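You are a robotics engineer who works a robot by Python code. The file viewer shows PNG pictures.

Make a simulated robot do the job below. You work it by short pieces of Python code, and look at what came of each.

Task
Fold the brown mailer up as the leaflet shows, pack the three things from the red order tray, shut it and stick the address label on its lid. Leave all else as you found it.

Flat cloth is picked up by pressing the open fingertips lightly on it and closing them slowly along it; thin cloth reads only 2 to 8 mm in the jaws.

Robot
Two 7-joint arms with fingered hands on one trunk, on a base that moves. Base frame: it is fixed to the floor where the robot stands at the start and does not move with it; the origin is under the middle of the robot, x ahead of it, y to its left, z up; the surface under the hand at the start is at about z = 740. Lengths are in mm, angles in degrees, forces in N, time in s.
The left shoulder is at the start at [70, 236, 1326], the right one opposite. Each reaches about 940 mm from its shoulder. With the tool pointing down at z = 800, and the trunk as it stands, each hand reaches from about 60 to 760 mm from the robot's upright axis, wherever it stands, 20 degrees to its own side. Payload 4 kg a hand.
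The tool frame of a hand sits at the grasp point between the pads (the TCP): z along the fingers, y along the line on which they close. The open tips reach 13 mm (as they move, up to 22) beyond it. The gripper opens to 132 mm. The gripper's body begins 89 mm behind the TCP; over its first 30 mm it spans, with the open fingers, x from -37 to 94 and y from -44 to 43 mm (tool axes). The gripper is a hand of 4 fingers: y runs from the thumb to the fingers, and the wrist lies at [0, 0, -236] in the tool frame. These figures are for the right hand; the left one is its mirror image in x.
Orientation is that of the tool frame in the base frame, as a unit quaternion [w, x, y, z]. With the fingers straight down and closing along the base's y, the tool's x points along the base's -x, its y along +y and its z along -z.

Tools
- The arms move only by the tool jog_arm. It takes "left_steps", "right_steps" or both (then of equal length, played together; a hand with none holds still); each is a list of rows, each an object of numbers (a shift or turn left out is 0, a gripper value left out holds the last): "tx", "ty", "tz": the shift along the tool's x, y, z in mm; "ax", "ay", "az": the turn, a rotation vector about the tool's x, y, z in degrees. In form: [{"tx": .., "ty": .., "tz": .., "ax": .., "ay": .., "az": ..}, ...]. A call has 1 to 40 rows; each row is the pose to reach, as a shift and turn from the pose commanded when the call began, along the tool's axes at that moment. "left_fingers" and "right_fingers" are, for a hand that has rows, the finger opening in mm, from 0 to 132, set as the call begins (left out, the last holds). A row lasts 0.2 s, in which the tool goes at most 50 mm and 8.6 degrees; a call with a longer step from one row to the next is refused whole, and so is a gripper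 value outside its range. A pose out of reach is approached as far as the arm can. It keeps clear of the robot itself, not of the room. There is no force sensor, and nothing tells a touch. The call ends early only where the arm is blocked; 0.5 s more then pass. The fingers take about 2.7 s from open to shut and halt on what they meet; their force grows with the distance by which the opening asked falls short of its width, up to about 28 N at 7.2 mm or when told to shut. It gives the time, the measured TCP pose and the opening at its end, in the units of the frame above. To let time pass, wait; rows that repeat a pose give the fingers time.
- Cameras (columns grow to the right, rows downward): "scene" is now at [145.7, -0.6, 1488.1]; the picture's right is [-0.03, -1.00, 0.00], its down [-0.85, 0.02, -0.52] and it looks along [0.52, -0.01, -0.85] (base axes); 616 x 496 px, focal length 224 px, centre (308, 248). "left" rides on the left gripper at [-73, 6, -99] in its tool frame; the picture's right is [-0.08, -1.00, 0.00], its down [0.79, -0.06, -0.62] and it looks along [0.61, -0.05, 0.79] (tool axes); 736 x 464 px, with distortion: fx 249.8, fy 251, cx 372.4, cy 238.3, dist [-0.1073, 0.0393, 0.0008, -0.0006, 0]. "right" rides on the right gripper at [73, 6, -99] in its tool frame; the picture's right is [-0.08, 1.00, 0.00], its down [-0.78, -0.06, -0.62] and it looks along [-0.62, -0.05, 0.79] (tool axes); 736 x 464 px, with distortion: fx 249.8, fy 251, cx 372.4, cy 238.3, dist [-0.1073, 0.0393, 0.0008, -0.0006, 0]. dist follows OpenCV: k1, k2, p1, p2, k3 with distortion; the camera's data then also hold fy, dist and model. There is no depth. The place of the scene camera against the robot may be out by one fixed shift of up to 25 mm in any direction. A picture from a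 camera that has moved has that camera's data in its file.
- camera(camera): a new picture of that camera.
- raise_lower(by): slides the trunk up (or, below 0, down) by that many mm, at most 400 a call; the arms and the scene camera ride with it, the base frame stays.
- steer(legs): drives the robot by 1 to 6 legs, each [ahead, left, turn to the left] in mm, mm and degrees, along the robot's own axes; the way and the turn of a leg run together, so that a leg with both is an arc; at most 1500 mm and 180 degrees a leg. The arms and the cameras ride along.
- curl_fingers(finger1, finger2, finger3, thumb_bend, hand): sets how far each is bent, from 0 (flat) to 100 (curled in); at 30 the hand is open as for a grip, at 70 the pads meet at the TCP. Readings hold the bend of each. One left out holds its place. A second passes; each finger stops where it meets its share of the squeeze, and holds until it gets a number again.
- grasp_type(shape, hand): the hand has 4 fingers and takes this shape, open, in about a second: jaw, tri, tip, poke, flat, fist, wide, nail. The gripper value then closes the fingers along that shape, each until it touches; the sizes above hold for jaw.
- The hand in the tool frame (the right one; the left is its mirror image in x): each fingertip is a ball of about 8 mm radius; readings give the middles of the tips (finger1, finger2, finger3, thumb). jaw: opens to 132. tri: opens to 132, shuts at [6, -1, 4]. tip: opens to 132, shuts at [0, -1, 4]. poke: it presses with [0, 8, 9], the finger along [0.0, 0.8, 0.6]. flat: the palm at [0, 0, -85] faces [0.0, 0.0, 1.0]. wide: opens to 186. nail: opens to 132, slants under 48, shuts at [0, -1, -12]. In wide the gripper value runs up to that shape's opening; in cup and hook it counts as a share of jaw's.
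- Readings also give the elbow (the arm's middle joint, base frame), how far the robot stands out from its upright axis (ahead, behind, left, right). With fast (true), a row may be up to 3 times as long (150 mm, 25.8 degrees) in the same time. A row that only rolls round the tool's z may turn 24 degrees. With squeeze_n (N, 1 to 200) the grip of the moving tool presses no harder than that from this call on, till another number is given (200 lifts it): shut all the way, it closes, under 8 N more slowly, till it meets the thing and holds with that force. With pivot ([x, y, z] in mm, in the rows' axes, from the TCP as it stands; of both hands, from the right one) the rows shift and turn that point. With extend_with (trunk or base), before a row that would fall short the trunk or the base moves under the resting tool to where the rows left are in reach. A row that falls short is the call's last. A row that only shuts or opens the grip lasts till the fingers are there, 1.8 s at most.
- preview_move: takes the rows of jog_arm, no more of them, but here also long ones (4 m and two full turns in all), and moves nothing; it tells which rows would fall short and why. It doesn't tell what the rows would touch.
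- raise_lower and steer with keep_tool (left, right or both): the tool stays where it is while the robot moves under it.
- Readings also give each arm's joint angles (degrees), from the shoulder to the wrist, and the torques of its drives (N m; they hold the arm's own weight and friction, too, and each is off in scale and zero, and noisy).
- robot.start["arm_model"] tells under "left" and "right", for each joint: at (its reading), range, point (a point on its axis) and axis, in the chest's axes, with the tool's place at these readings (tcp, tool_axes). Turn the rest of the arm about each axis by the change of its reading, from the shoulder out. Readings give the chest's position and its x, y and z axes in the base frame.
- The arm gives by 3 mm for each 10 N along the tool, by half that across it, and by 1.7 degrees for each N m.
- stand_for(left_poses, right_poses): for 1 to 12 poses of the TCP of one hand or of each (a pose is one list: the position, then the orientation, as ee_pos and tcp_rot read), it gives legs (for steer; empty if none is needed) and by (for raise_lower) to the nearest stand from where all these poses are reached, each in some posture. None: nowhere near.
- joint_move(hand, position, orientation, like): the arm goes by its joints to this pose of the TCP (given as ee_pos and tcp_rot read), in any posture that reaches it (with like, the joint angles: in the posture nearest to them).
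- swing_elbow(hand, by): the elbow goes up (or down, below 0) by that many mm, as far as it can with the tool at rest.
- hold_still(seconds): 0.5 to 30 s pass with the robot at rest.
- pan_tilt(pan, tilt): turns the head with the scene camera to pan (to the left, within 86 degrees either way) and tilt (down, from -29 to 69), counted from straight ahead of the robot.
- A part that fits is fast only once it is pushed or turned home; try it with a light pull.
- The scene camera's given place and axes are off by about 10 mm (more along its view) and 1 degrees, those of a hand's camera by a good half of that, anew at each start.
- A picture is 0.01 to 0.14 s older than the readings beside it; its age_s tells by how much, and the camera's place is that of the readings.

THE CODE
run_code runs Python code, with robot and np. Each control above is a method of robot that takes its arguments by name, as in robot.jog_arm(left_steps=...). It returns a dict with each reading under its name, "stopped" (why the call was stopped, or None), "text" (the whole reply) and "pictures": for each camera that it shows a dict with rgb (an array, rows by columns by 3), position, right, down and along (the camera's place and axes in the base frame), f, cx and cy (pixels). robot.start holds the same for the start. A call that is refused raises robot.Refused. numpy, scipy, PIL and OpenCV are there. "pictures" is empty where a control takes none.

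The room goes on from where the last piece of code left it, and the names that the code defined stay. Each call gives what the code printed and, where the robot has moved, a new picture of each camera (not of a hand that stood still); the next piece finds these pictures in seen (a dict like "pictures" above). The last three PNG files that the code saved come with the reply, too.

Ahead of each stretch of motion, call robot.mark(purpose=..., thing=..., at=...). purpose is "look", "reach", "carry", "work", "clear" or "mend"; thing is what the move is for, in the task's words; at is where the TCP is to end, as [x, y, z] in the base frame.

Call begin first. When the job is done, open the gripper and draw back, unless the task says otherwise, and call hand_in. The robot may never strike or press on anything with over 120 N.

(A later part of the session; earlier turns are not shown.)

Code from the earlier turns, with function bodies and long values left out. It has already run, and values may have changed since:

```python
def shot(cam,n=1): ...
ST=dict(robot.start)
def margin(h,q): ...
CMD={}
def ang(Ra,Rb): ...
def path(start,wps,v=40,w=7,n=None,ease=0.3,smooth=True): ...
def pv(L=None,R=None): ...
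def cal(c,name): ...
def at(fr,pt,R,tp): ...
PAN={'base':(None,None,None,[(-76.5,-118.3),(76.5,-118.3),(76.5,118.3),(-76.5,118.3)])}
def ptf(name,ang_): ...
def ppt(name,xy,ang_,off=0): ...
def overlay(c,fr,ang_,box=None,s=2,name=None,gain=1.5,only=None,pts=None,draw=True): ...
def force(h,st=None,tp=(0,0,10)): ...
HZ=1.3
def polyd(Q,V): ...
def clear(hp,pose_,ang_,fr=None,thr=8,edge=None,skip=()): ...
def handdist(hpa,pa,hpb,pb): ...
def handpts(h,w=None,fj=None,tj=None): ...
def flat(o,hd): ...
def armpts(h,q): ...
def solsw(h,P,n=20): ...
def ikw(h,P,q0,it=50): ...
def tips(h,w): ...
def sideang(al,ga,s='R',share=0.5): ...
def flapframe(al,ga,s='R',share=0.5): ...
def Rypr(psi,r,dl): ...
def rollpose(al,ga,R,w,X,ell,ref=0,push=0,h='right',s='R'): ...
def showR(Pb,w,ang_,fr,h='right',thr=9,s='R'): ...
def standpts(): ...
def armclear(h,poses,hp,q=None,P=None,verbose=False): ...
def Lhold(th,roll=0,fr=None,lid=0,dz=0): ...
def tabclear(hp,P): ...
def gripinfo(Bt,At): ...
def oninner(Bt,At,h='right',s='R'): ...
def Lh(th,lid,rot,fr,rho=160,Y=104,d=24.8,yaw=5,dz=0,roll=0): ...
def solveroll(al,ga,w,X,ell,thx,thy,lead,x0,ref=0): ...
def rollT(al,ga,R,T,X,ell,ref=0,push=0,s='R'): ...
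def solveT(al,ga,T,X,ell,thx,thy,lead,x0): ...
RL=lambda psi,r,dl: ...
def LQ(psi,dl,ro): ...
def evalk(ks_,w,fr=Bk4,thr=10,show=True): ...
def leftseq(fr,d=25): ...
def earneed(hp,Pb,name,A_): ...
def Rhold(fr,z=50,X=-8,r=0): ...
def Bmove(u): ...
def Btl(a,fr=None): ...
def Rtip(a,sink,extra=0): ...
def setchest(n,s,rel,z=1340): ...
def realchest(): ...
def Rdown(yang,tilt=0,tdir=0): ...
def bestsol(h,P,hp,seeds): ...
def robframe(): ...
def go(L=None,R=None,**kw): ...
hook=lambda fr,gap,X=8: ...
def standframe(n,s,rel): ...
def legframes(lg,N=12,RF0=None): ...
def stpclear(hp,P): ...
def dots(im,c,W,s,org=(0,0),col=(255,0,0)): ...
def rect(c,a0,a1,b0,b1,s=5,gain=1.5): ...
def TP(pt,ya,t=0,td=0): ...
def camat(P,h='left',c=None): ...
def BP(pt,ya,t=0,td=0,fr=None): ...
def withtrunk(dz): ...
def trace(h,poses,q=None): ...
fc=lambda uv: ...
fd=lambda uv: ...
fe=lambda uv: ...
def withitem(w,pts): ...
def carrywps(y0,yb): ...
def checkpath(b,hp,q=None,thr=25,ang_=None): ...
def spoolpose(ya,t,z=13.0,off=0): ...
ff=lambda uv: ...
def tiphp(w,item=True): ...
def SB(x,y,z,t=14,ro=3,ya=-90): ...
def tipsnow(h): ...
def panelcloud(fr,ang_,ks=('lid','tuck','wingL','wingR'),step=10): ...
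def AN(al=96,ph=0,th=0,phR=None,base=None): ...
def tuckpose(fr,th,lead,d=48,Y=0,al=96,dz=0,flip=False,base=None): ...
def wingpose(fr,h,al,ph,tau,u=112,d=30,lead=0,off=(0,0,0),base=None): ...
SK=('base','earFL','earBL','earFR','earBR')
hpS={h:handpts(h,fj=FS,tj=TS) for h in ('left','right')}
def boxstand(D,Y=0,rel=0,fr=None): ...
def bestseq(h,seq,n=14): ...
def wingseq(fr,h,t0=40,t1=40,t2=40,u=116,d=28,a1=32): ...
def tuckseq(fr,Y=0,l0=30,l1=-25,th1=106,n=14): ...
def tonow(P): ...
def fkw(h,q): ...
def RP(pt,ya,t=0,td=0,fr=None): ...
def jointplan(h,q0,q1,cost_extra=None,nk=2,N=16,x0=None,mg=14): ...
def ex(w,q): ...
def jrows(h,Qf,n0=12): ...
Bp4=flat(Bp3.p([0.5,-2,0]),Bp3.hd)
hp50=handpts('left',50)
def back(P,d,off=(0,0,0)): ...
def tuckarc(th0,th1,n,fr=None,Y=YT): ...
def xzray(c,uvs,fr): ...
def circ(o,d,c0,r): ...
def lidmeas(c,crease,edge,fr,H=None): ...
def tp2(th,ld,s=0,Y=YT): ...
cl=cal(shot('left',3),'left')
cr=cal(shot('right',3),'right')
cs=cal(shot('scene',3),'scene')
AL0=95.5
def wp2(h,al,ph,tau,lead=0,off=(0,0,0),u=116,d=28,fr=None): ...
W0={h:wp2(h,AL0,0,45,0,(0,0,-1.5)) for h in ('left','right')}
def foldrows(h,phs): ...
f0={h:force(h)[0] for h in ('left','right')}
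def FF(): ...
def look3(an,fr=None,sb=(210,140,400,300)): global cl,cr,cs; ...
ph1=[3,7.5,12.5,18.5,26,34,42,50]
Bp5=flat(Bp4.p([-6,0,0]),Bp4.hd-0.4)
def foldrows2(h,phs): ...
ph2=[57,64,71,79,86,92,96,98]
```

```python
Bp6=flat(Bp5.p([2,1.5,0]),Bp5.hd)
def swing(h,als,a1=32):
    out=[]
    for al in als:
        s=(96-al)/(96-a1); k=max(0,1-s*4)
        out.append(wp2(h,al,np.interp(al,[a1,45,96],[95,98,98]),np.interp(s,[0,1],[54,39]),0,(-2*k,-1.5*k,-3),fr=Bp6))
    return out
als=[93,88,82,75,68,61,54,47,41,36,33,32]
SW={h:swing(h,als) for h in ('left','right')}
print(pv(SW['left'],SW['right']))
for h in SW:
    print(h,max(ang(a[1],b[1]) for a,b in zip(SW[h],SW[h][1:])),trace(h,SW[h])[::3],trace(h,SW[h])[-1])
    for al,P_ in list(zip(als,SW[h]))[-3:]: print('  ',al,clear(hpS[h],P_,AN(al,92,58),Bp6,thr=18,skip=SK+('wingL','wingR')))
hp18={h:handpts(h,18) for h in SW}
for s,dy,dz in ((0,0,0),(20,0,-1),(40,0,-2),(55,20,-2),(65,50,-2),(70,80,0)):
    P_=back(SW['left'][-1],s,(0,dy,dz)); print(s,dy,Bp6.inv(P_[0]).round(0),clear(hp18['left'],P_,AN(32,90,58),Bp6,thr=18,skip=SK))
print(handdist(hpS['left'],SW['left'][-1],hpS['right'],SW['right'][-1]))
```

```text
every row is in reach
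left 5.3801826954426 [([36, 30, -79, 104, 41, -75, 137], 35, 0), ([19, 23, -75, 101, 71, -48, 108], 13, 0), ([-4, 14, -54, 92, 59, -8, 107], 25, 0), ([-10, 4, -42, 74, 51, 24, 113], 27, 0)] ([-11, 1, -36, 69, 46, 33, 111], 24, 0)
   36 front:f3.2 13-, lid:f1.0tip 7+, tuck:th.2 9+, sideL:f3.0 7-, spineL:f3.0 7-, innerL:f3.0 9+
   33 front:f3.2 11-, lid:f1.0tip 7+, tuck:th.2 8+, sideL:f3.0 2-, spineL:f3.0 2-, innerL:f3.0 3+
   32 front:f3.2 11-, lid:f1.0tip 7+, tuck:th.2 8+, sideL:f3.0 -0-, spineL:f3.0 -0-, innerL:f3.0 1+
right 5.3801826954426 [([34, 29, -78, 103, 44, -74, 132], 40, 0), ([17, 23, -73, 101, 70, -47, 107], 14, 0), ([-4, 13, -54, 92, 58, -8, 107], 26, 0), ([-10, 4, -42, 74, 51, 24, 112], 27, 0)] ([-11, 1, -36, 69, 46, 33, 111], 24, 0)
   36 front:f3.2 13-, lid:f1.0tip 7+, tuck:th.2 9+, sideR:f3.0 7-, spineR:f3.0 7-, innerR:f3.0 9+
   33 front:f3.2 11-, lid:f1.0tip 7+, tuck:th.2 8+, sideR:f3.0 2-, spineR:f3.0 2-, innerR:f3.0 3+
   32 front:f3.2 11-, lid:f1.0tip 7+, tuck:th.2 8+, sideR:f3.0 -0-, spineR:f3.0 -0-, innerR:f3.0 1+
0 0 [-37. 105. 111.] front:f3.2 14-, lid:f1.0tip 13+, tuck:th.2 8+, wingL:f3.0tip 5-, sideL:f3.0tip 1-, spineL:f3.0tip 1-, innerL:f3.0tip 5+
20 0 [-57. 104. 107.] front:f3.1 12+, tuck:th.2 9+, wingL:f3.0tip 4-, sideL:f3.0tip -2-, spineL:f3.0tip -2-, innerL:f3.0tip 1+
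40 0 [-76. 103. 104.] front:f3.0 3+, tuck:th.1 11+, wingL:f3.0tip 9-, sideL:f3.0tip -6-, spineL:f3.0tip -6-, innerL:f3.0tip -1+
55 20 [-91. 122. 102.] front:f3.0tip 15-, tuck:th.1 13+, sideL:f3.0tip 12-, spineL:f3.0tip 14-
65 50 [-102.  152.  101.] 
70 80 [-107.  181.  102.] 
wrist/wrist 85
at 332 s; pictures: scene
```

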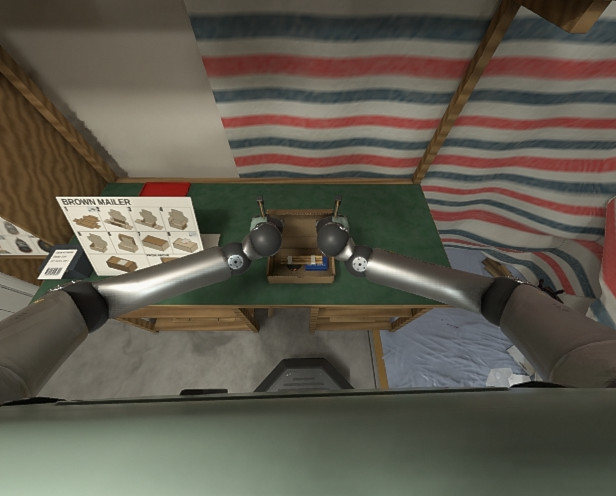

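```python
als=[93,88,82,75,68,61,54,47,41,37,35]
SW={h:swing(h,als,35) for h in ('left','right')}
robot.mark(purpose='work',thing="lower the mailer's lid with its wings inside",at=[float(x) for x in SW['left'][-1][0]])
r=go(SW['left'],SW['right']); print(FF())
look3(AN(35,91,58),Bp6,sb=(220,170,390,320))
```

```text
left pos [ 471.2 -154.   861.2] err [-0.2  2.8  3.6] rot err [-0.6 -0.4  0.4] w 2.2 q [-14.   1. -34.  76.  42.  29. 106.]
right pos [ 407.  -359.8  860.7] err [-4.3 -1.1  3.1] rot err [-0.  -0.7 -0.1] w 0.0 q [ -7.   7. -49.  72.  58.  22. 118.]
{'left': [-4.1, 6.1, 7.9], 'right': [0.7, -1.7, 2.4]}
at 338 s; pictures: scene, right, left, a.png, b.png, c.png
```

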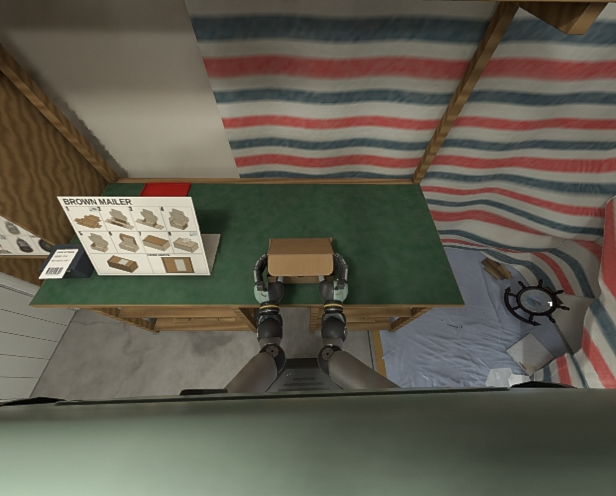

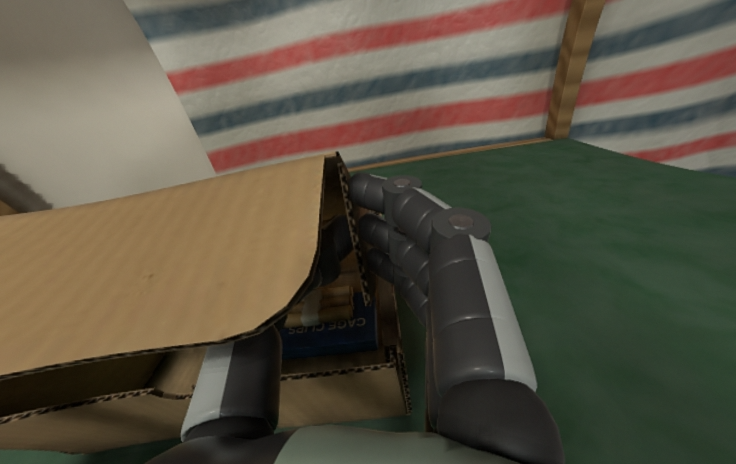

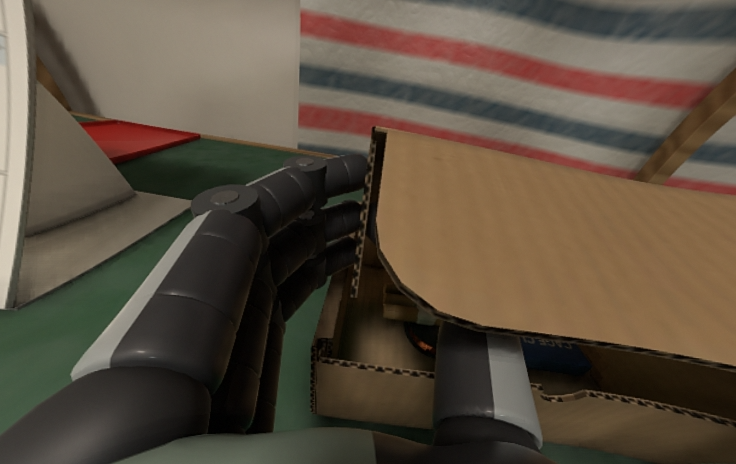

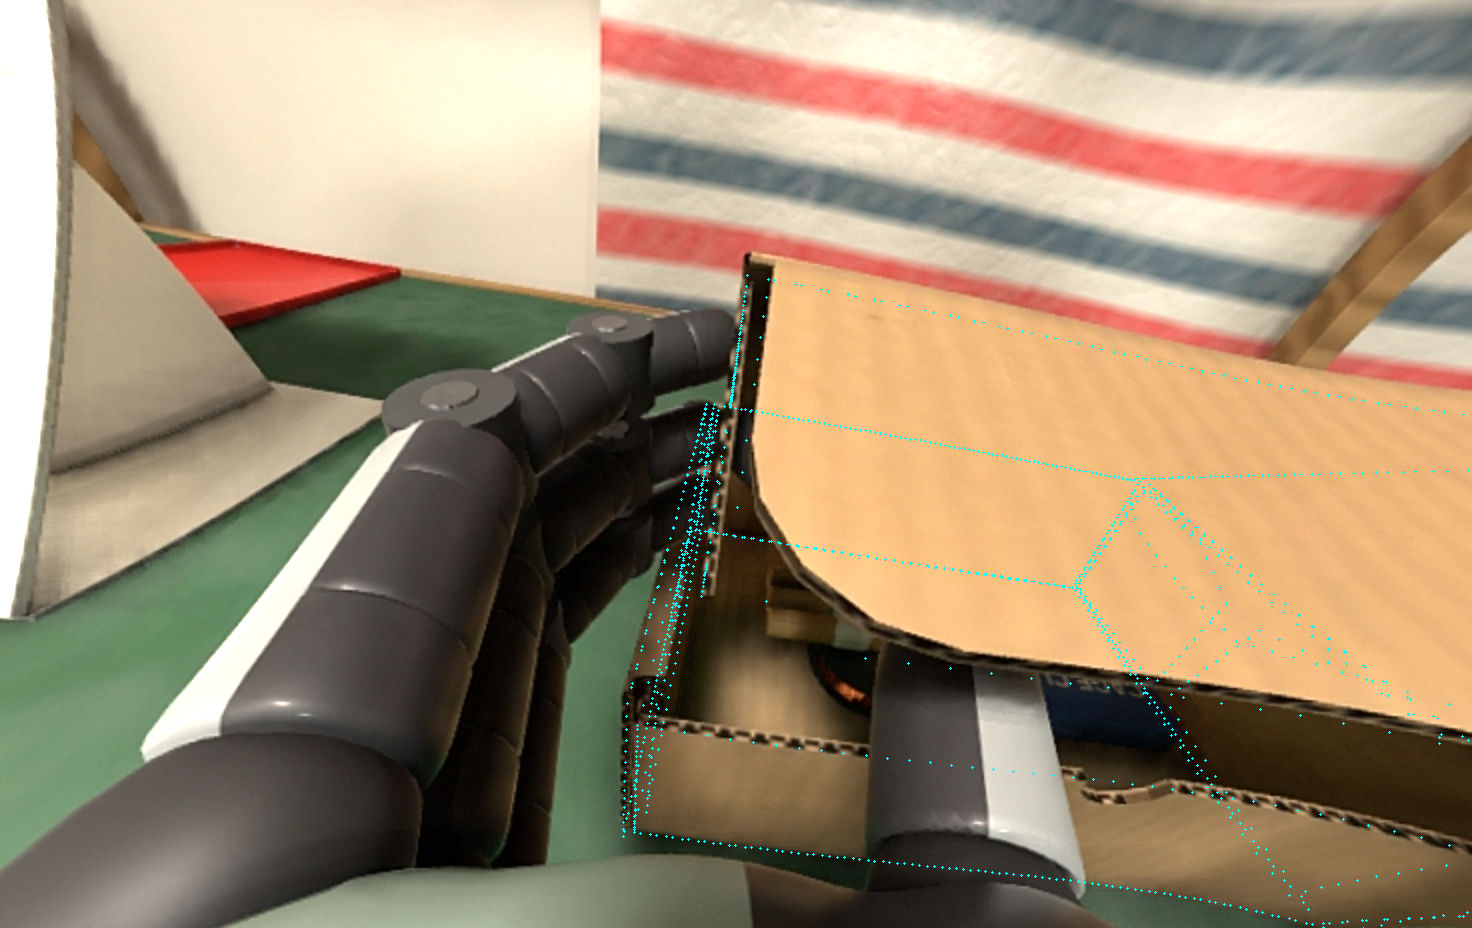

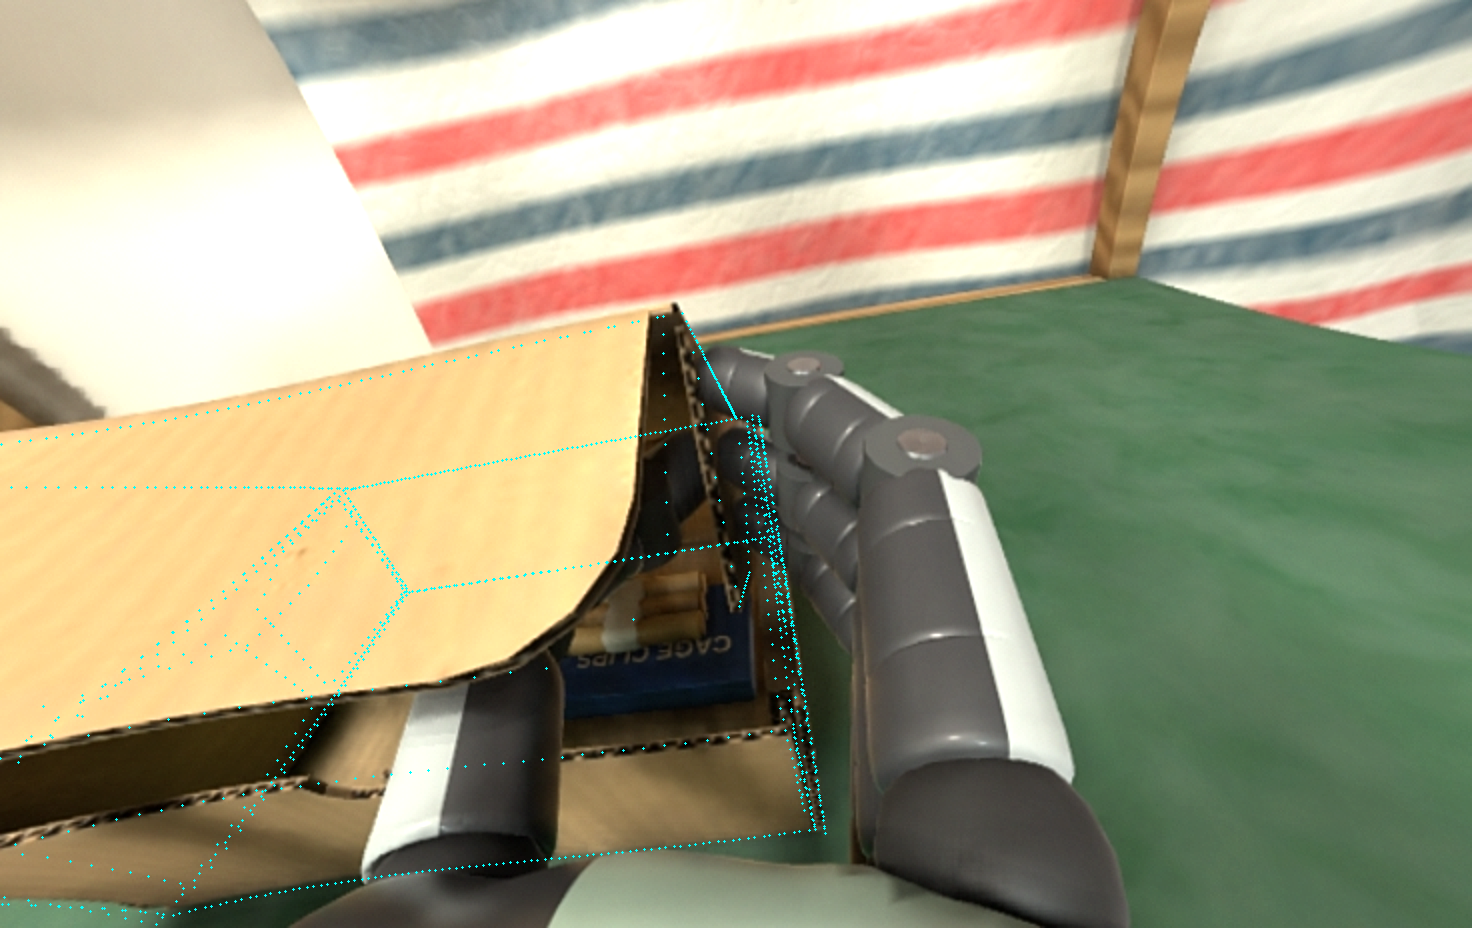

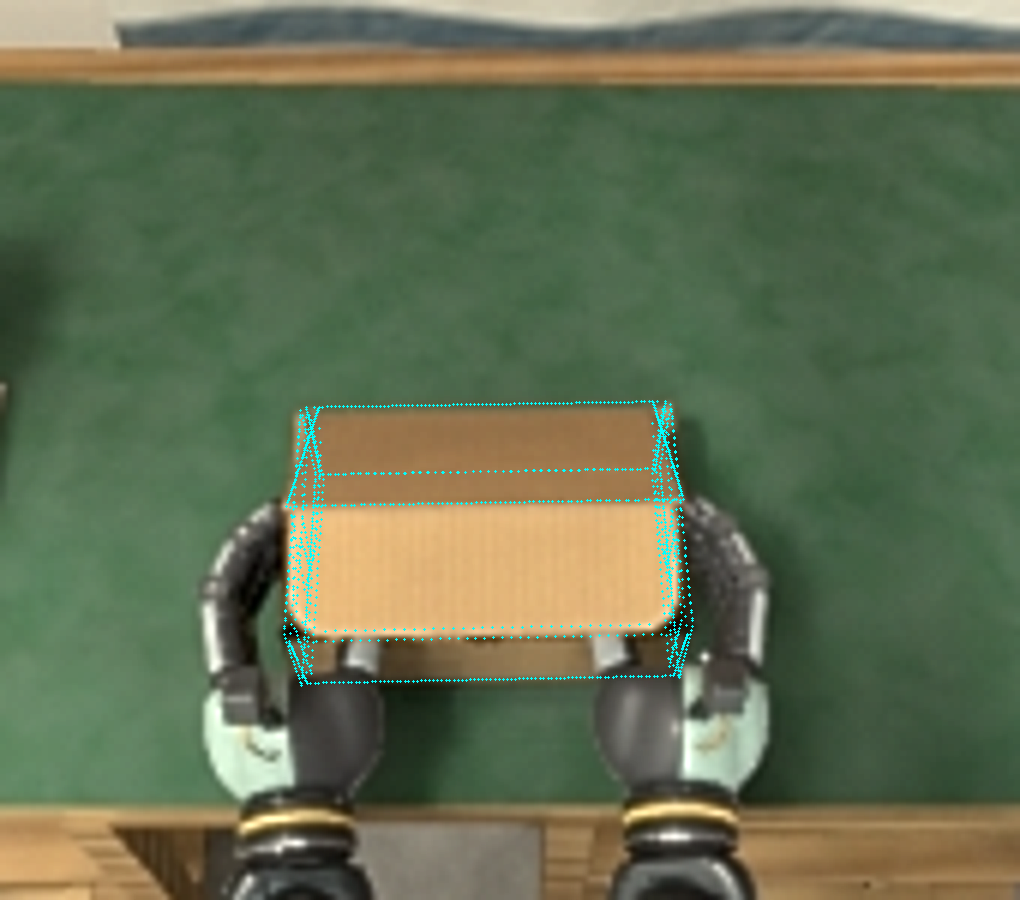

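```python
Bp7=flat(Bp6.p([-1,0.5,0]),Bp6.hd); AC=AN(36.5,90,58)
def pdist(hp,P,ang_,fr,ks):
    names,Q=hp; p,Rm=fr.ipose(P); W=p+Q[:,:3]@Rm.T; D=[]
    for k in ks:
        Rp,tp=ptf(k,ang_); Lq=(W-tp)@Rp; D.append(np.hypot(polyd(Lq[:,:2],PAN[k][3]),Lq[:,2]-HZ)-1.3-Q[:,3])
    return np.min(D,0),W
def backstop(w,ya,t,td,Y,Z,gap=1.0,fr=None,an=None):
    fr=fr or Bp7; an=an or AC; hp=handpts('right',w); X=190
    for i in range(30):
        P=BP([X,Y,Z],ya,t,td,fr); d,W=pdist(hp,P,an,fr,('back','lid','sideR','spineR'))
        if abs(d.min()-gap)<0.1: break
        X-=(d.min()-gap)*0.9
    info={}
    for g in ('f3','th','block','body','wrist'):
        I=[i for i,n_ in enumerate(hp[0]) if n_.startswith(g)]; i=I[d[I].argmin()]; info[g]=(round(d[i],1),W[i].round(0).tolist()) if g in('f3','th') else round(d[i])
    return P,X,info,tabclear(hp,P)
def pushpose(al,th,w=50,dt=48,pitch=None,fr=None,Y=0,inset=0,fl=0):
    fr=fr or Bp7; a=AN(al,90,th); tb=ppt('tuck',(302+dt,Y),a,off=-(1.3+9.5)+inset); T=tips('left',w)
    if pitch is None:   # finger tips rest on the lid too
        Rp,tp=ptf('lid',a); n_=-Rp[:,2]; l0=ppt('lid',(302,Y),a,off=-(1.3+7.8)-fl)
        best=min(np.arange(-30,70,0.25),key=lambda t:abs((tb+Rdown(0,t,0)@(T[1]-T[3])-l0)@n_)); pitch=best
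    return at(fr,tb,Rdown(0,pitch,0),T[3]),pitch
for w in (44,56,70):
  for al,th in ((36.5,102),(25,102),(19,100)):
    P,pt=pushpose(al,th,w); p,R=Bp7.ipose(P); T=tips('left',w); print(w,al,'pitch',pt,'tcp',p.round(0),'thumb',(p+R@T[3]).round(0),'finger',(p+R@T[1]).round(0),'C',ppt('lid',(302,0),AN(al)).round(0),clear(handpts('left',w),P,AN(al,90,th),Bp7,thr=8,skip=SK))
PL=[pushpose(36.5,th,50,pitch=30)[0] for th in (58,80,102)]+[pushpose(25,102,50)[0],pushpose(19,100,50)[0]]
for t,td in ((10,0),(20,0),(25,40),(30,60),(35,70)):
  for ya in (-90,-100):
    P,X,info,tc=backstop(90,ya,t,td,0,38); s=solsw('right',P,8)
    print(t,td,ya,round(X),info,tc,[(x.round(0).astype(int).tolist(),round(margin('right',x))) for x in s[:2]],[handdist(hp50,a,handpts('right',90),P) for a in PL[::2]])
```

```text
44 36.5 pitch 37.75 tcp [-47.   0. 148.] thumb [-69.   0. 127.] finger [-20.   0. 163.] C [-40.   0. 166.] lid:f1.0tip 0-, tuck:th.0tip 0-
44 25 pitch 49.25 tcp [-59.   0. 121.] thumb [-76.   0.  96.] finger [-35.   0. 141.] C [-55.   0. 140.] lid:f1.0tip 0-, tuck:th.0tip -0-
44 19 pitch 55.0 tcp [-64.   0. 107.] thumb [-79.   0.  80.] finger [-43.   0. 129.] C [-61.   0. 126.] front:th.0 -7-, lid:f1.0tip 0-, tuck:th.0tip 0-
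56 36.5 pitch 18.0 tcp [-36.   0. 141.] thumb [-69.   0. 127.] finger [  0.   0. 148.] C [-40.   0. 166.] lid:f1.0tip 0-, tuck:th.0tip 0-
56 25 pitch 29.5 tcp [-46.   0. 117.] thumb [-76.   0.  96.] finger [-12.   0. 130.] C [-55.   0. 140.] lid:f1.0tip 0-, tuck:th.0tip -0-
56 19 pitch 35.25 tcp [-51.   0. 104.] thumb [-79.   0.  80.] finger [-19.   0. 120.] C [-61.   0. 126.] front:th.0tip -6+, lid:f1.0tip -0-, tuck:th.0tip 0-
70 36.5 pitch 6.75 tcp [-27.  -0. 135.] thumb [-69.  -0. 127.] finger [ 17.  -0. 135.] C [-40.   0. 166.] lid:f1.0tip -0-, tuck:th.0tip 0-
70 25 pitch 18.25 tcp [-36.   0. 113.] thumb [-76.   0.  96.] finger [  6.   0. 121.] C [-55.   0. 140.] lid:f1.0tip -0-, tuck:th.0tip 0-
70 19 pitch 24.25 tcp [-41.  -0. 101.] thumb [-79.  -0.  80.] finger [  1.  -0. 114.] C [-61.   0. 126.] front:th.0tip -6+, lid:f1.0tip -0-, tuck:th.0tip 0-
10 0 -90 123 {'f3': (np.float64(1.1), [92.0, -59.0, 83.0]), 'th': (np.float64(21.9), [115.0, 62.0, 86.0]), 'block': 29, 'body': 32, 'wrist': 60} (np.float64(21.3), 'f3.0tip') [([50, -17, -19, 15, 1, -58, 115], 6)] ['f2.1/wrist 65', 'f2.0/block 41', 'f2.1/block 63']
10 0 -100 134 {'f3': (np.float64(1.0), [93.0, -54.0, 82.0]), 'th': (np.float64(42.5), [133.0, 53.0, 98.0]), 'block': 36, 'body': 35, 'wrist': 66} (np.float64(19.7), 'f3.0tip') [] ['f2.1/wrist 75', 'f2.0/block 52', 'f2.1/block 75']
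20 0 -90 132 {'f3': (np.float64(1.1), [94.0, -59.0, 77.0]), 'th': (np.float64(22.1), [112.0, 54.0, 94.0]), 'block': 15, 'body': 21, 'wrist': 45} (np.float64(17.6), 'f3.0tip') [([37, -17, -19, 35, 17, -55, 100], 6), ([38, -11, -32, 37, -1, -58, 124], 12)] ['f2.1/wrist 32', 'f2.2/wrist 27', 'f2.0/block 51']
20 0 -100 142 {'f3': (np.float64(1.1), [92.0, -46.0, 84.0]), 'th': (np.float64(40.1), [125.0, 45.0, 107.0]), 'block': 21, 'body': 23, 'wrist': 51} (np.float64(14.6), 'f3.0tip') [([40, -18, -18, 29, 15, -53, 111], 5), ([41, -13, -30, 31, 0, -55, 132], 10)] ['f2.1/wrist 41', 'f2.2/wrist 35', 'f2.0/block 61']
25 40 -90 136 {'f3': (np.float64(1.1), [93.0, -59.0, 83.0]), 'th': (np.float64(28.5), [120.0, 48.0, 91.0]), 'block': 15, 'body': 16, 'wrist': 45} (np.float64(3.8), 'f3.0tip') [([67, 0, -118, 37, -30, 4, -133], 23)] ['f1.1/wrist 45', 'f1.2/wrist 39', 'f1.0/block 56']
25 40 -100 143 {'f3': (np.float64(1.0), [93.0, -55.0, 82.0]), 'th': (np.float64(45.5), [130.0, 34.0, 109.0]), 'block': 21, 'body': 17, 'wrist': 49} (np.float64(2.2), 'f3.0tip') [([35, -15, -1, 39, -3, -54, 110], 8), ([67, -2, -123, 33, -28, 8, -119], 21)] ['f1.1/wrist 52', 'f1.2/wrist 45', 'f1.0/block 63']
30 60 -90 132 {'f3': (np.float64(1.0), [94.0, -68.0, 75.0]), 'th': (np.float64(29.9), [120.0, 41.0, 92.0]), 'block': 16, 'body': 13, 'wrist': 44} (np.float64(-2.9), 'f3.0tip') [([62, -15, 118, 14, 44, -5, -15], 8), ([36, -14, 11, 36, -16, -56, 101], 9)] ['f1.1/wrist 73', 'f1.0tip/block 50', 'f1.0/block 65']
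30 60 -100 139 {'f3': (np.float64(1.1), [94.0, -63.0, 75.0]), 'th': (np.float64(47.1), [138.0, 40.0, 94.0]), 'block': 23, 'body': 15, 'wrist': 48} (np.float64(-3.0), 'f3.0tip') [([39, -14, 13, 32, -14, -54, 108], 9), ([64, 0, -119, 28, -24, 20, -124], 23)] ['f1.1/wrist 79', 'f1.0tip/block 53', 'f1.0/block 71']
35 70 -90 130 {'f3': (np.float64(1.0), [94.0, -72.0, 81.0]), 'th': (np.float64(31.4), [122.0, 38.0, 90.0]), 'block': 16, 'body': 10, 'wrist': 42} (np.float64(-7.0), 'f3.0tip') [([62, 0, -117, 23, -21, 29, -135], 21), ([42, -11, 21, 24, -21, -54, 98], 12)] ['f1.0tip/block 89', 'f1.0tip/block 61', 'f1.0tip/block 75']
35 70 -100 136 {'f3': (np.float64(1.0), [93.0, -68.0, 83.0]), 'th': (np.float64(46.8), [138.0, 37.0, 92.0]), 'block': 23, 'body': 11, 'wrist': 46} (np.float64(-6.2), 'f3.0tip') [([62, -2, -124, 19, -17, 33, -119], 17), ([45, -11, 24, 19, -17, -53, 103], 12)] ['f1.0tip/block 89', 'f1.0tip/block 62', 'f1.0/block 78']
at 338 s; pictures: none, as the robot has not moved
```

```python
def armdist(qL,qR):
    out=[]
    def segs(h,q):
        A_=armpts(h,np.array(q,float)); return [(A_[2],A_[3],65,'upper'),(A_[3],A_[4],58,'fore'),(A_[4],A_[5],52,'wrist'),(A_[5],A_[6],48,'wrist2')]
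    best=(999,)
    for a0,a1,ra,na in segs('left',qL):
        for b0,b1,rb,nb in segs('right',qR):
            u=np.linspace(0,1,10)[:,None]; d=np.linalg.norm((a0+(a1-a0)*u)[:,None]-(b0+(b1-b0)*u),axis=-1).min()-ra-rb
            if d<best[0]: best=(round(d),na,nb)
    return best
def armhand(h,q,hp,P):
    A_=armpts(h,np.array(q,float)); W=P[0]+hp[1][:,:3]@P[1].T; best=(999,)
    for a0,a1,rr,nm_ in [(A_[2],A_[3],65,'upper'),(A_[3],A_[4],58,'fore'),(A_[4],A_[5],52,'wrist')]:
        S=a0+(a1-a0)*np.linspace(0,1,12)[:,None]; d=np.linalg.norm(W[:,None]-S,axis=-1).min(1)-hp[1][:,3]-rr
        if d.min()<best[0]: best=(round(d.min()),nm_,hp[0][d.argmin()])
    return best
for t,td,ya in ((20,0,-80),(20,25,-80),(22,35,-79),(18,40,-80)):
    P,X,info,tc=backstop(84,ya,t,td,-5,40); print(t,td,ya,round(X),info,tc)
PB,XB,info,tc=backstop(84,-80,20,30,-5,40); print(XB,info,tc)
W_=54; hp54=handpts('left',W_); hp84=handpts('right',84)
def sh(P,off): return (P[0]+Bp7.R@np.array(off,float),P[1])
cL,cR=CMD['left'],CMD['right']
Rout=path(cR,[sh(cR,(-20,0,3)),sh(cR,(-42,-2,4)),sh(cR,(-56,-45,8))],v=[12,14,22],w=8)
Lout=path(cL,[sh(cL,(-20,0,3)),sh(cL,(-42,2,4)),sh(cL,(-56,45,8))],v=[12,14,22],w=8)
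Rin=path(Rout[-1],[BP([-50,-215,185],-86,62,0,Bp7),BP([95,-130,175],-82,34,15,Bp7),sh(PB,(14,-10,45))],v=[34,40,34],w=8.2)
S0=pushpose(36.5,58,W_,dt=44,pitch=26)[0]
Lin=path(Lout[-1],[BP([-105,160,200],60,66,0,Bp7),BP([-80,60,225],15,36,0,Bp7),sh(S0,(0,5,25))],v=[34,36,30],w=8.2)
print(len(Rout),len(Rin),len(Lin),pv(Lout+Lin,Rout+Rin))
tl=trace('left',Lout+Lin+[S0]); trr=trace('right',Rout+Rin+[PB]); print(tl[::4],tl[-1]); print(trr[::4],trr[-1])
for nm_,ps,hp in (('L',Lout,hp18['left']),('R',Rout,hp18['right']),('L',Lin,hp54),('R',Rin,hp84)):
    for P_ in ps:
        s=clear(hp,P_,AC,Bp7,thr=10 if len(ps)<10 else 25,skip=SK)
        if s: print(nm_,Bp7.inv(P_[0]).round(0),s)
print(armdist(tl[-1][0],trr[-1][0]),armhand('right',trr[-1][0],hp54,S0),handdist(hp54,S0,hp84,PB))
```

```text
20 0 -80 121 {'f3': (np.float64(1.0), [92.0, -65.0, 82.0]), 'th': (np.float64(1.6), [95.0, 55.0, 82.0]), 'block': 10, 'body': 12, 'wrist': 40} (np.float64(22.7), 'f3.0tip')
20 25 -80 122 {'f3': (np.float64(1.1), [92.0, -66.0, 84.0]), 'th': (np.float64(5.9), [99.0, 48.0, 83.0]), 'block': 13, 'body': 18, 'wrist': 44} (np.float64(15.4), 'f3.0tip')
22 35 -79 123 {'f3': (np.float64(1.1), [94.0, -69.0, 80.0]), 'th': (np.float64(6.3), [97.0, 44.0, 86.0]), 'block': 12, 'body': 18, 'wrist': 43} (np.float64(12.0), 'f3.0tip')
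18 40 -80 119 {'f3': (np.float64(1.0), [92.0, -68.0, 83.0]), 'th': (np.float64(6.7), [100.0, 46.0, 79.0]), 'block': 19, 'body': 23, 'wrist': 49} (np.float64(13.5), 'f3.0tip')
122.1107054982193 {'f3': (np.float64(1.0), [92.0, -67.0, 83.0]), 'th': (np.float64(6.7), [99.0, 47.0, 85.0]), 'block': 14, 'body': 19, 'wrist': 45} (np.float64(14.2), 'f3.0tip')
7 16 17 left hand would fall short: row 20, 21, 22, 23, 24 (row 20: the arm would meet the robot's body; short by 7.0 mm and 3.0 degrees; another posture of the arm reaches the last pose; with extend_with the robot looks for a place from which the rows are in reach)
[([-14, 1, -34, 76, 42, 28, 106], 24, 0), ([-19, 4, -35, 81, 43, 29, 106], 27, 0), ([-25, 16, -37, 98, 42, 15, 97], 39, 0), ([-24, 27, -43, 122, 47, -19, 69], 22, 0), ([-15, 23, -45, 131, 54, -51, 30], 13, 0), ([-10, -20, -34, 121, 81, -53, -52], 3, 7), ([1, -20, -35, 100, 81, -60, -54], 3, 15)] ([1, -20, -35, 100, 81, -60, -54], 3, 15)
[([-9, 5, -44, 73, 53, 23, 114], 28, 0), ([-18, 5, -38, 80, 46, 28, 108], 28, 0), ([-24, 19, -34, 102, 40, 7, 104], 42, 0), ([-17, 30, -29, 121, 27, -40, 103], 23, 0), ([12, 1, -8, 95, -20, -72, 111], 24, 0), ([27, -6, -12, 67, -14, -71, 109], 17, 0)] ([33, -9, -18, 45, -11, -59, 110], 14, 0)
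L [-41. 105. 118.] wingL:f3.0tip 5-, sideL:f3.0 8-, spineL:f3.0 8-
L [-50. 105. 120.] tuck:th.2 9+, wingL:f3.0tip 5-, sideL:f3.0 10-, spineL:f3.0 10-
L [-62. 105. 120.] tuck:th.2 7+, wingL:f3.0tip 5-
L [-75. 106. 121.] tuck:th.1 7+
L [-79. 116. 122.] tuck:th.1 7+
L [-84. 132. 123.] tuck:th.1 7+
R [ -41. -106.  118.] wingR:f3.0tip 6-, sideR:f3.0tip 8-, spineR:f3.0tip 8-
R [ -50. -106.  120.] tuck:th.2 9+, wingR:f3.0tip 6-, sideR:f3.0tip 10-, spineR:f3.0tip 10-
R [ -61. -106.  120.] tuck:th.2 7+, wingR:f3.0tip 6-
R [ -74. -107.  121.] tuck:th.1 7+
R [ -83. -115.  122.] tuck:th.1 6+
R [ -87. -132.  123.] tuck:th.1 8+
L [-93. 153. 136.] tuck:th.1 4+
L [-95. 156. 149.] tuck:th.0 7-
L [-98. 159. 162.] tuck:th.0tip 13-
L [-101.  160.  174.] tuck:th.0tip 20-
L [-54.   5. 203.] tuck:th.0tip 23-
R [ -84. -168.  139.] tuck:th.1 -1+
R [ -77. -185.  153.] tuck:th.1 14-
(0, 'fore', 'fore') (-34, 'fore', 'cam') f1.2/wrist 25
at 338 s; pictures: scene
```

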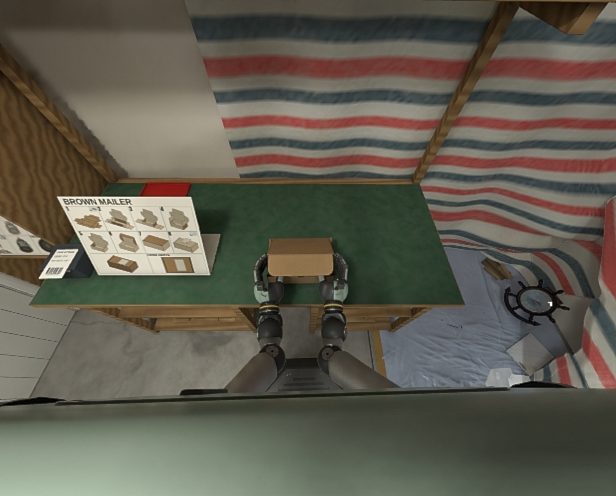

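```python
def pushset(Y,w=W_,dt=44):
    return [pushpose(36.5,58,w,dt,pitch=26,Y=Y)[0],pushpose(36.5,80,w,dt,pitch=24,Y=Y)[0],pushpose(36.5,104,w,dt,Y=Y)[0],pushpose(28,104,w,dt,Y=Y)[0],pushpose(21,103,w,dt,Y=Y)[0]]
for Y in (0,30):
    PS=pushset(Y)
    for o_ in bestseq('left',PS,14)[:4]: print(Y,o_)
PS=pushset(25); qLs=[t[0] for t in trace('left',PS,[70,15,-95,100,-60,-50,150])]; print(qLs)
for t,td,ya,Y,Z,w in ((25,60,-74,-10,48,84),(30,70,-72,-10,52,84),(25,75,-74,-5,50,84),(20,70,-76,-10,46,84),(34,65,-70,-5,54,76)):
    P,X,info,tc=backstop(w,ya,t,td,Y,Z); hp=handpts('right',w); print(t,td,ya,round(X),info,tc)
    for q0 in ([38,-11,-32,37,-1,-58,124],[45,-5,-60,37,-30,-45,160]):
        q,e,a=ikw('right',P,q0,40); print('    ',q.round(0),round(e),[min(armhand('right',q,hp54,p_) for p_ in PS)],min(armdist(ql,q) for ql in qLs),[handdist(hp54,p_,hp,P) for p_ in PS[::2]])
```

```text
0 (20, 0, [15, 11, -49, 108, -6, -93, 56], [14, 0, -35, 95, -8, -95, 43], [21, 18, -64, 100, 3, -80, 62])
0 (20, 0, [23, 13, -64, 106, 43, -94, 23], [17, 2, -46, 94, 33, -95, 13], [16, 12, -63, 98, 39, -78, 25])
0 (20, 0, [14, 7, -39, 107, -39, -94, 78], [14, -3, -28, 94, -34, -95, 62], [25, 19, -64, 99, -19, -79, 84])
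0 (3, 0, [98, -2, -132, 105, -54, -27, -165], [101, -9, -144, 94, -37, -6, -169], [88, -4, -136, 96, -50, -37, -169])
30 (20, 0, [10, 8, -34, 110, -40, -93, 74], [11, -2, -24, 97, -35, -95, 58], [22, 22, -60, 102, -19, -78, 81])
30 (20, 0, [20, 16, -62, 109, 47, -94, 17], [15, 4, -44, 97, 36, -95, 8], [11, 13, -57, 101, 40, -76, 18])
[[64, 19, -90, 103, -81, -51, 169], [65, 18, -91, 100, -79, -49, 168], [65, 16, -90, 89, -76, -37, 159], [56, 19, -86, 94, -73, -54, 155], [43, 22, -78, 98, -58, -70, 135]]
25 60 -74 114 {'f3': (np.float64(3.3), [96.0, -82.0, 81.0]), 'th': (np.float64(1.0), [94.0, 36.0, 79.0]), 'block': 20, 'body': 23, 'wrist': 50} (np.float64(13.9), 'f3.0tip')
     [ 35.  -7.  -5.  42. -32. -58. 112.] 0 [(36, 'fore', 'cam')] (77, 'wrist2', 'fore') ['f1.0tip/body 67', 'f1.1/body 37', 'f1.1/body 57']
     [ 39.  -3. -17.  37. -41. -49. 128.] 0 [(55, 'wrist', 'cam')] (92, 'wrist2', 'fore') ['f1.0tip/body 67', 'f1.1/body 37', 'f1.1/body 57']
30 70 -72 113 {'f3': (np.float64(5.3), [98.0, -86.0, 77.0]), 'th': (np.float64(1.0), [92.0, 32.0, 83.0]), 'block': 21, 'body': 23, 'wrist': 51} (np.float64(13.0), 'f3.0tip')
     [ 38.  -7.   3.  36. -39. -56. 109.] 0 [(59, 'fore', 'cam')] (98, 'wrist2', 'fore') ['f1.0tip/body 75', 'f1.1/body 48', 'f1.1/body 64']
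     [ 44.  -1. -16.  28. -48. -41. 128.] 0 [(74, 'wrist', 'cam')] (116, 'wrist2', 'fore') ['f1.0tip/body 75', 'f1.1/body 48', 'f1.1/body 64']
25 75 -74 111 {'f3': (np.float64(4.7), [97.0, -79.0, 81.0]), 'th': (np.float64(1.0), [93.0, 40.0, 80.0]), 'block': 28, 'body': 28, 'wrist': 59} (np.float64(14.5), 'f3.0tip')
     [ 41.  -9.   2.  31. -33. -60. 108.] 0 [(47, 'fore', 'cam')] (80, 'wrist2', 'fore') ['f1.0tip/body 73', 'f1.1/body 45', 'f1.1/body 64']
     [ 44.  -6.  -5.  26. -39. -54. 117.] 0 [(60, 'fore', 'cam')] (91, 'wrist2', 'fore') ['f1.0tip/body 73', 'f1.1/body 45', 'f1.1/body 64']
20 70 -76 110 {'f3': (np.float64(3.0), [94.0, -80.0, 84.0]), 'th': (np.float64(1.0), [94.0, 38.0, 77.0]), 'block': 28, 'body': 29, 'wrist': 58} (np.float64(14.9), 'f3.0tip')
     [ 40.  -9.  -3.  34. -28. -62. 110.] 0 [(35, 'fore', 'cam')] (66, 'wrist2', 'fore') ['f1.0tip/body 71', 'f1.1/body 41', 'f1.1/body 61']
     [ 44.  -6. -11.  28. -37. -55. 123.] 0 [(52, 'fore', 'cam')] (80, 'wrist2', 'fore') ['f1.0tip/body 71', 'f1.1/body 41', 'f1.1/body 61']
34 65 -70 115 {'f3': (np.float64(3.8), [94.0, -80.0, 87.0]), 'th': (np.float64(1.0), [91.0, 33.0, 83.0]), 'block': 13, 'body': 18, 'wrist': 43} (np.float64(14.7), 'f3.0tip')
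     [ 35.  -6.   0.  40. -41. -50. 110.] 0 [(61, 'fore', 'cam')] (105, 'wrist2', 'fore') ['f1.0tip/body 71', 'f1.0/body 44', 'f1.1/body 58']
     [ 40.   1. -20.  36. -48. -36. 130.] 0 [(64, 'wrist', 'cam')] (113, 'wrist2', 'wrist') ['f1.0tip/body 71', 'f1.0/body 44', 'f1.1/body 58']
at 338 s; pictures: none, as the robot has not moved
```

```python
PB,XB,info,tc=backstop(84,-74.5,28,62,-3,50); print(XB,info,tc)
YP=15; S0=pushpose(36.5,58,W_,dt=44,pitch=26,Y=YP)[0]; PS=pushset(YP)
Rout=path(cR,[sh(cR,(-20,0,2)),sh(cR,(-42,-3,3)),sh(cR,(-56,-62,5))],v=[12,14,24],w=8)
Lout=path(cL,[sh(cL,(-20,0,2)),sh(cL,(-42,3,3)),sh(cL,(-56,62,5))],v=[12,14,24],w=8)
Rin=path(Rout[-1],[BP([-55,-235,165],-86,70,3,Bp7),BP([85,-160,165],-78,40,35,Bp7),sh(PB,(16,-22,40))],v=[34,40,34],w=8.2)
def chk(nm_,ps,hp,thr,an=None,fr=None):
    for P_ in ps:
        s=clear(hp,P_,an or AC,fr or Bp7,thr=thr,skip=SK)
        if s: print('  ',nm_,(fr or Bp7).inv(P_[0]).round(0),s)
chk('R',Rin,hp84,22); print(pv(None,Rout+Rin+[PB])); trr=trace('right',Rout+Rin+[PB]); print(trr[::4],trr[-1])
for wp in ([BP([-85,185,175],75,72,-5,Bp7),BP([-55,95,235],30,42,-15,Bp7)],[BP([-80,185,180],80,66,-10,Bp7),BP([-45,95,235],40,36,-25,Bp7)],[BP([-75,190,180],75,62,-15,Bp7),BP([-45,90,235],20,40,-30,Bp7)]):
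    Lin=path(Lout[-1],wp+[sh(S0,(0,5,25))],v=[34,36,30],w=8.2)
    print(len(Lin),pv(Lout[1::2]+Lin+PS,None)[:160]); tl=trace('left',Lout+Lin+PS); print(tl[7::3]); chk('L',Lin,hp54,20)
    print('   leaflet',min(stpclear(hp54,P_) for P_ in Lin))
```

```text
113.23263763441606 {'f3': (np.float64(1.1), [94.0, -77.0, 79.0]), 'th': (np.float64(1.2), [92.0, 42.0, 83.0]), 'block': 17, 'body': 20, 'wrist': 47} (np.float64(13.3), 'f3.0tip')
   R [ -82. -189.  135.] tuck:th.1 20+
every row is in reach
[([-9, 5, -44, 73, 53, 23, 114], 28, 0), ([-19, 6, -37, 81, 46, 29, 108], 29, 0), ([-25, 22, -31, 102, 36, 7, 107], 41, 0), ([-15, 34, -21, 115, 2, -34, 124], 29, 0), ([19, 3, 8, 83, -62, -60, 134], 22, 0), ([32, -6, 4, 55, -44, -64, 117], 17, 0)] ([34, -7, -3, 42, -34, -56, 112], 16, 0)
17 every row is in reach
[([-24, 14, -33, 92, 39, 21, 105], 37, 0), ([-25, 29, -35, 113, 36, -8, 96], 31, 0), ([-17, 40, -39, 126, 30, -35, 86], 18, 0), ([-2, 36, -39, 130, 6, -64, 86], 14, 0), ([1, 13, -25, 124, -30, -84, 79], 20, 0), ([9, 8, -33, 115, -27, -95, 66], 20, 0), ([12, 9, -40, 106, -22, -91, 63], 24, 0), ([22, 20, -62, 101, -10, -79, 73], 36, 0)]
   leaflet 156
18 left hand would fall short: row 16, 17, 18, 19, 20, 21, 22 (row 16: joint 5, 7 at its end (1 is at the shoulder); short by 14.0 mm and 8.0 degrees; another post
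[([-24, 14, -32, 93, 39, 20, 107], 37, 0), ([-26, 30, -32, 115, 31, -12, 105], 29, 0), ([-17, 43, -31, 127, 13, -40, 111], 17, 0), ([2, 25, -16, 126, -58, -64, 137], 18, 0), ([38, 32, -52, 117, -81, -57, 169], 3, 6), ([58, 27, -77, 110, -81, -52, 169], 3, 12), ([64, 18, -90, 102, -81, -51, 169], 3, 6), ([56, 17, -86, 93, -74, -54, 155], 10, 0)]
   L [-89. 174. 133.] tuck:th.1 20+
   leaflet 156
18 left hand would fall short: row 20, 21, 22 (row 20: joint 5, 7 at its end (1 is at the shoulder); short by 16.0 mm and 6.0 degrees; another posture of the arm r
[([-24, 14, -32, 92, 38, 20, 107], 37, 0), ([-25, 31, -32, 113, 29, -9, 107], 31, 0), ([-20, 46, -28, 125, 10, -32, 115], 19, 0), ([-5, 46, -28, 128, -20, -47, 118], 16, 0), ([16, 33, -31, 123, -65, -57, 133], 19, 0), ([59, 29, -78, 113, -81, -52, 169], 3, 2), ([64, 18, -90, 102, -81, -51, 169], 3, 6), ([56, 17, -86, 93, -74, -54, 155], 10, 0)]
   leaflet 149
at 338 s; pictures: scene
```

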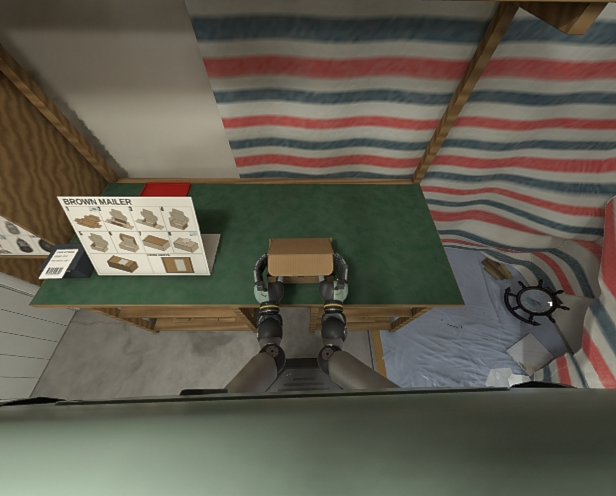

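```python
robot.mark(purpose='clear',thing="the lid's two wings",at=[float(x) for x in Lout[-1][0]])
r=go([cL,cL]+Lout,[cR,cR]+Rout,lf=18,rf=18)
look3(AC,Bp7,sb=(220,170,390,320))
```

```text
left pos [435.9 -80.5 862.5] err [ 0.4  0.9 -0.1] rot err [-0.1 -0.1 -0.2] w 18.5 q [-22.  10. -33.  85.  43.  29. 110.]
right pos [ 340.4 -400.4  863.7] err [0.5 1.7 1.1] rot err [ 0.1 -0.   0.3] w 19.0 q [-14.  18. -50.  82.  61.  20. 121.]
at 342 s; pictures: scene, right, left, a.png, b.png, c.png
```

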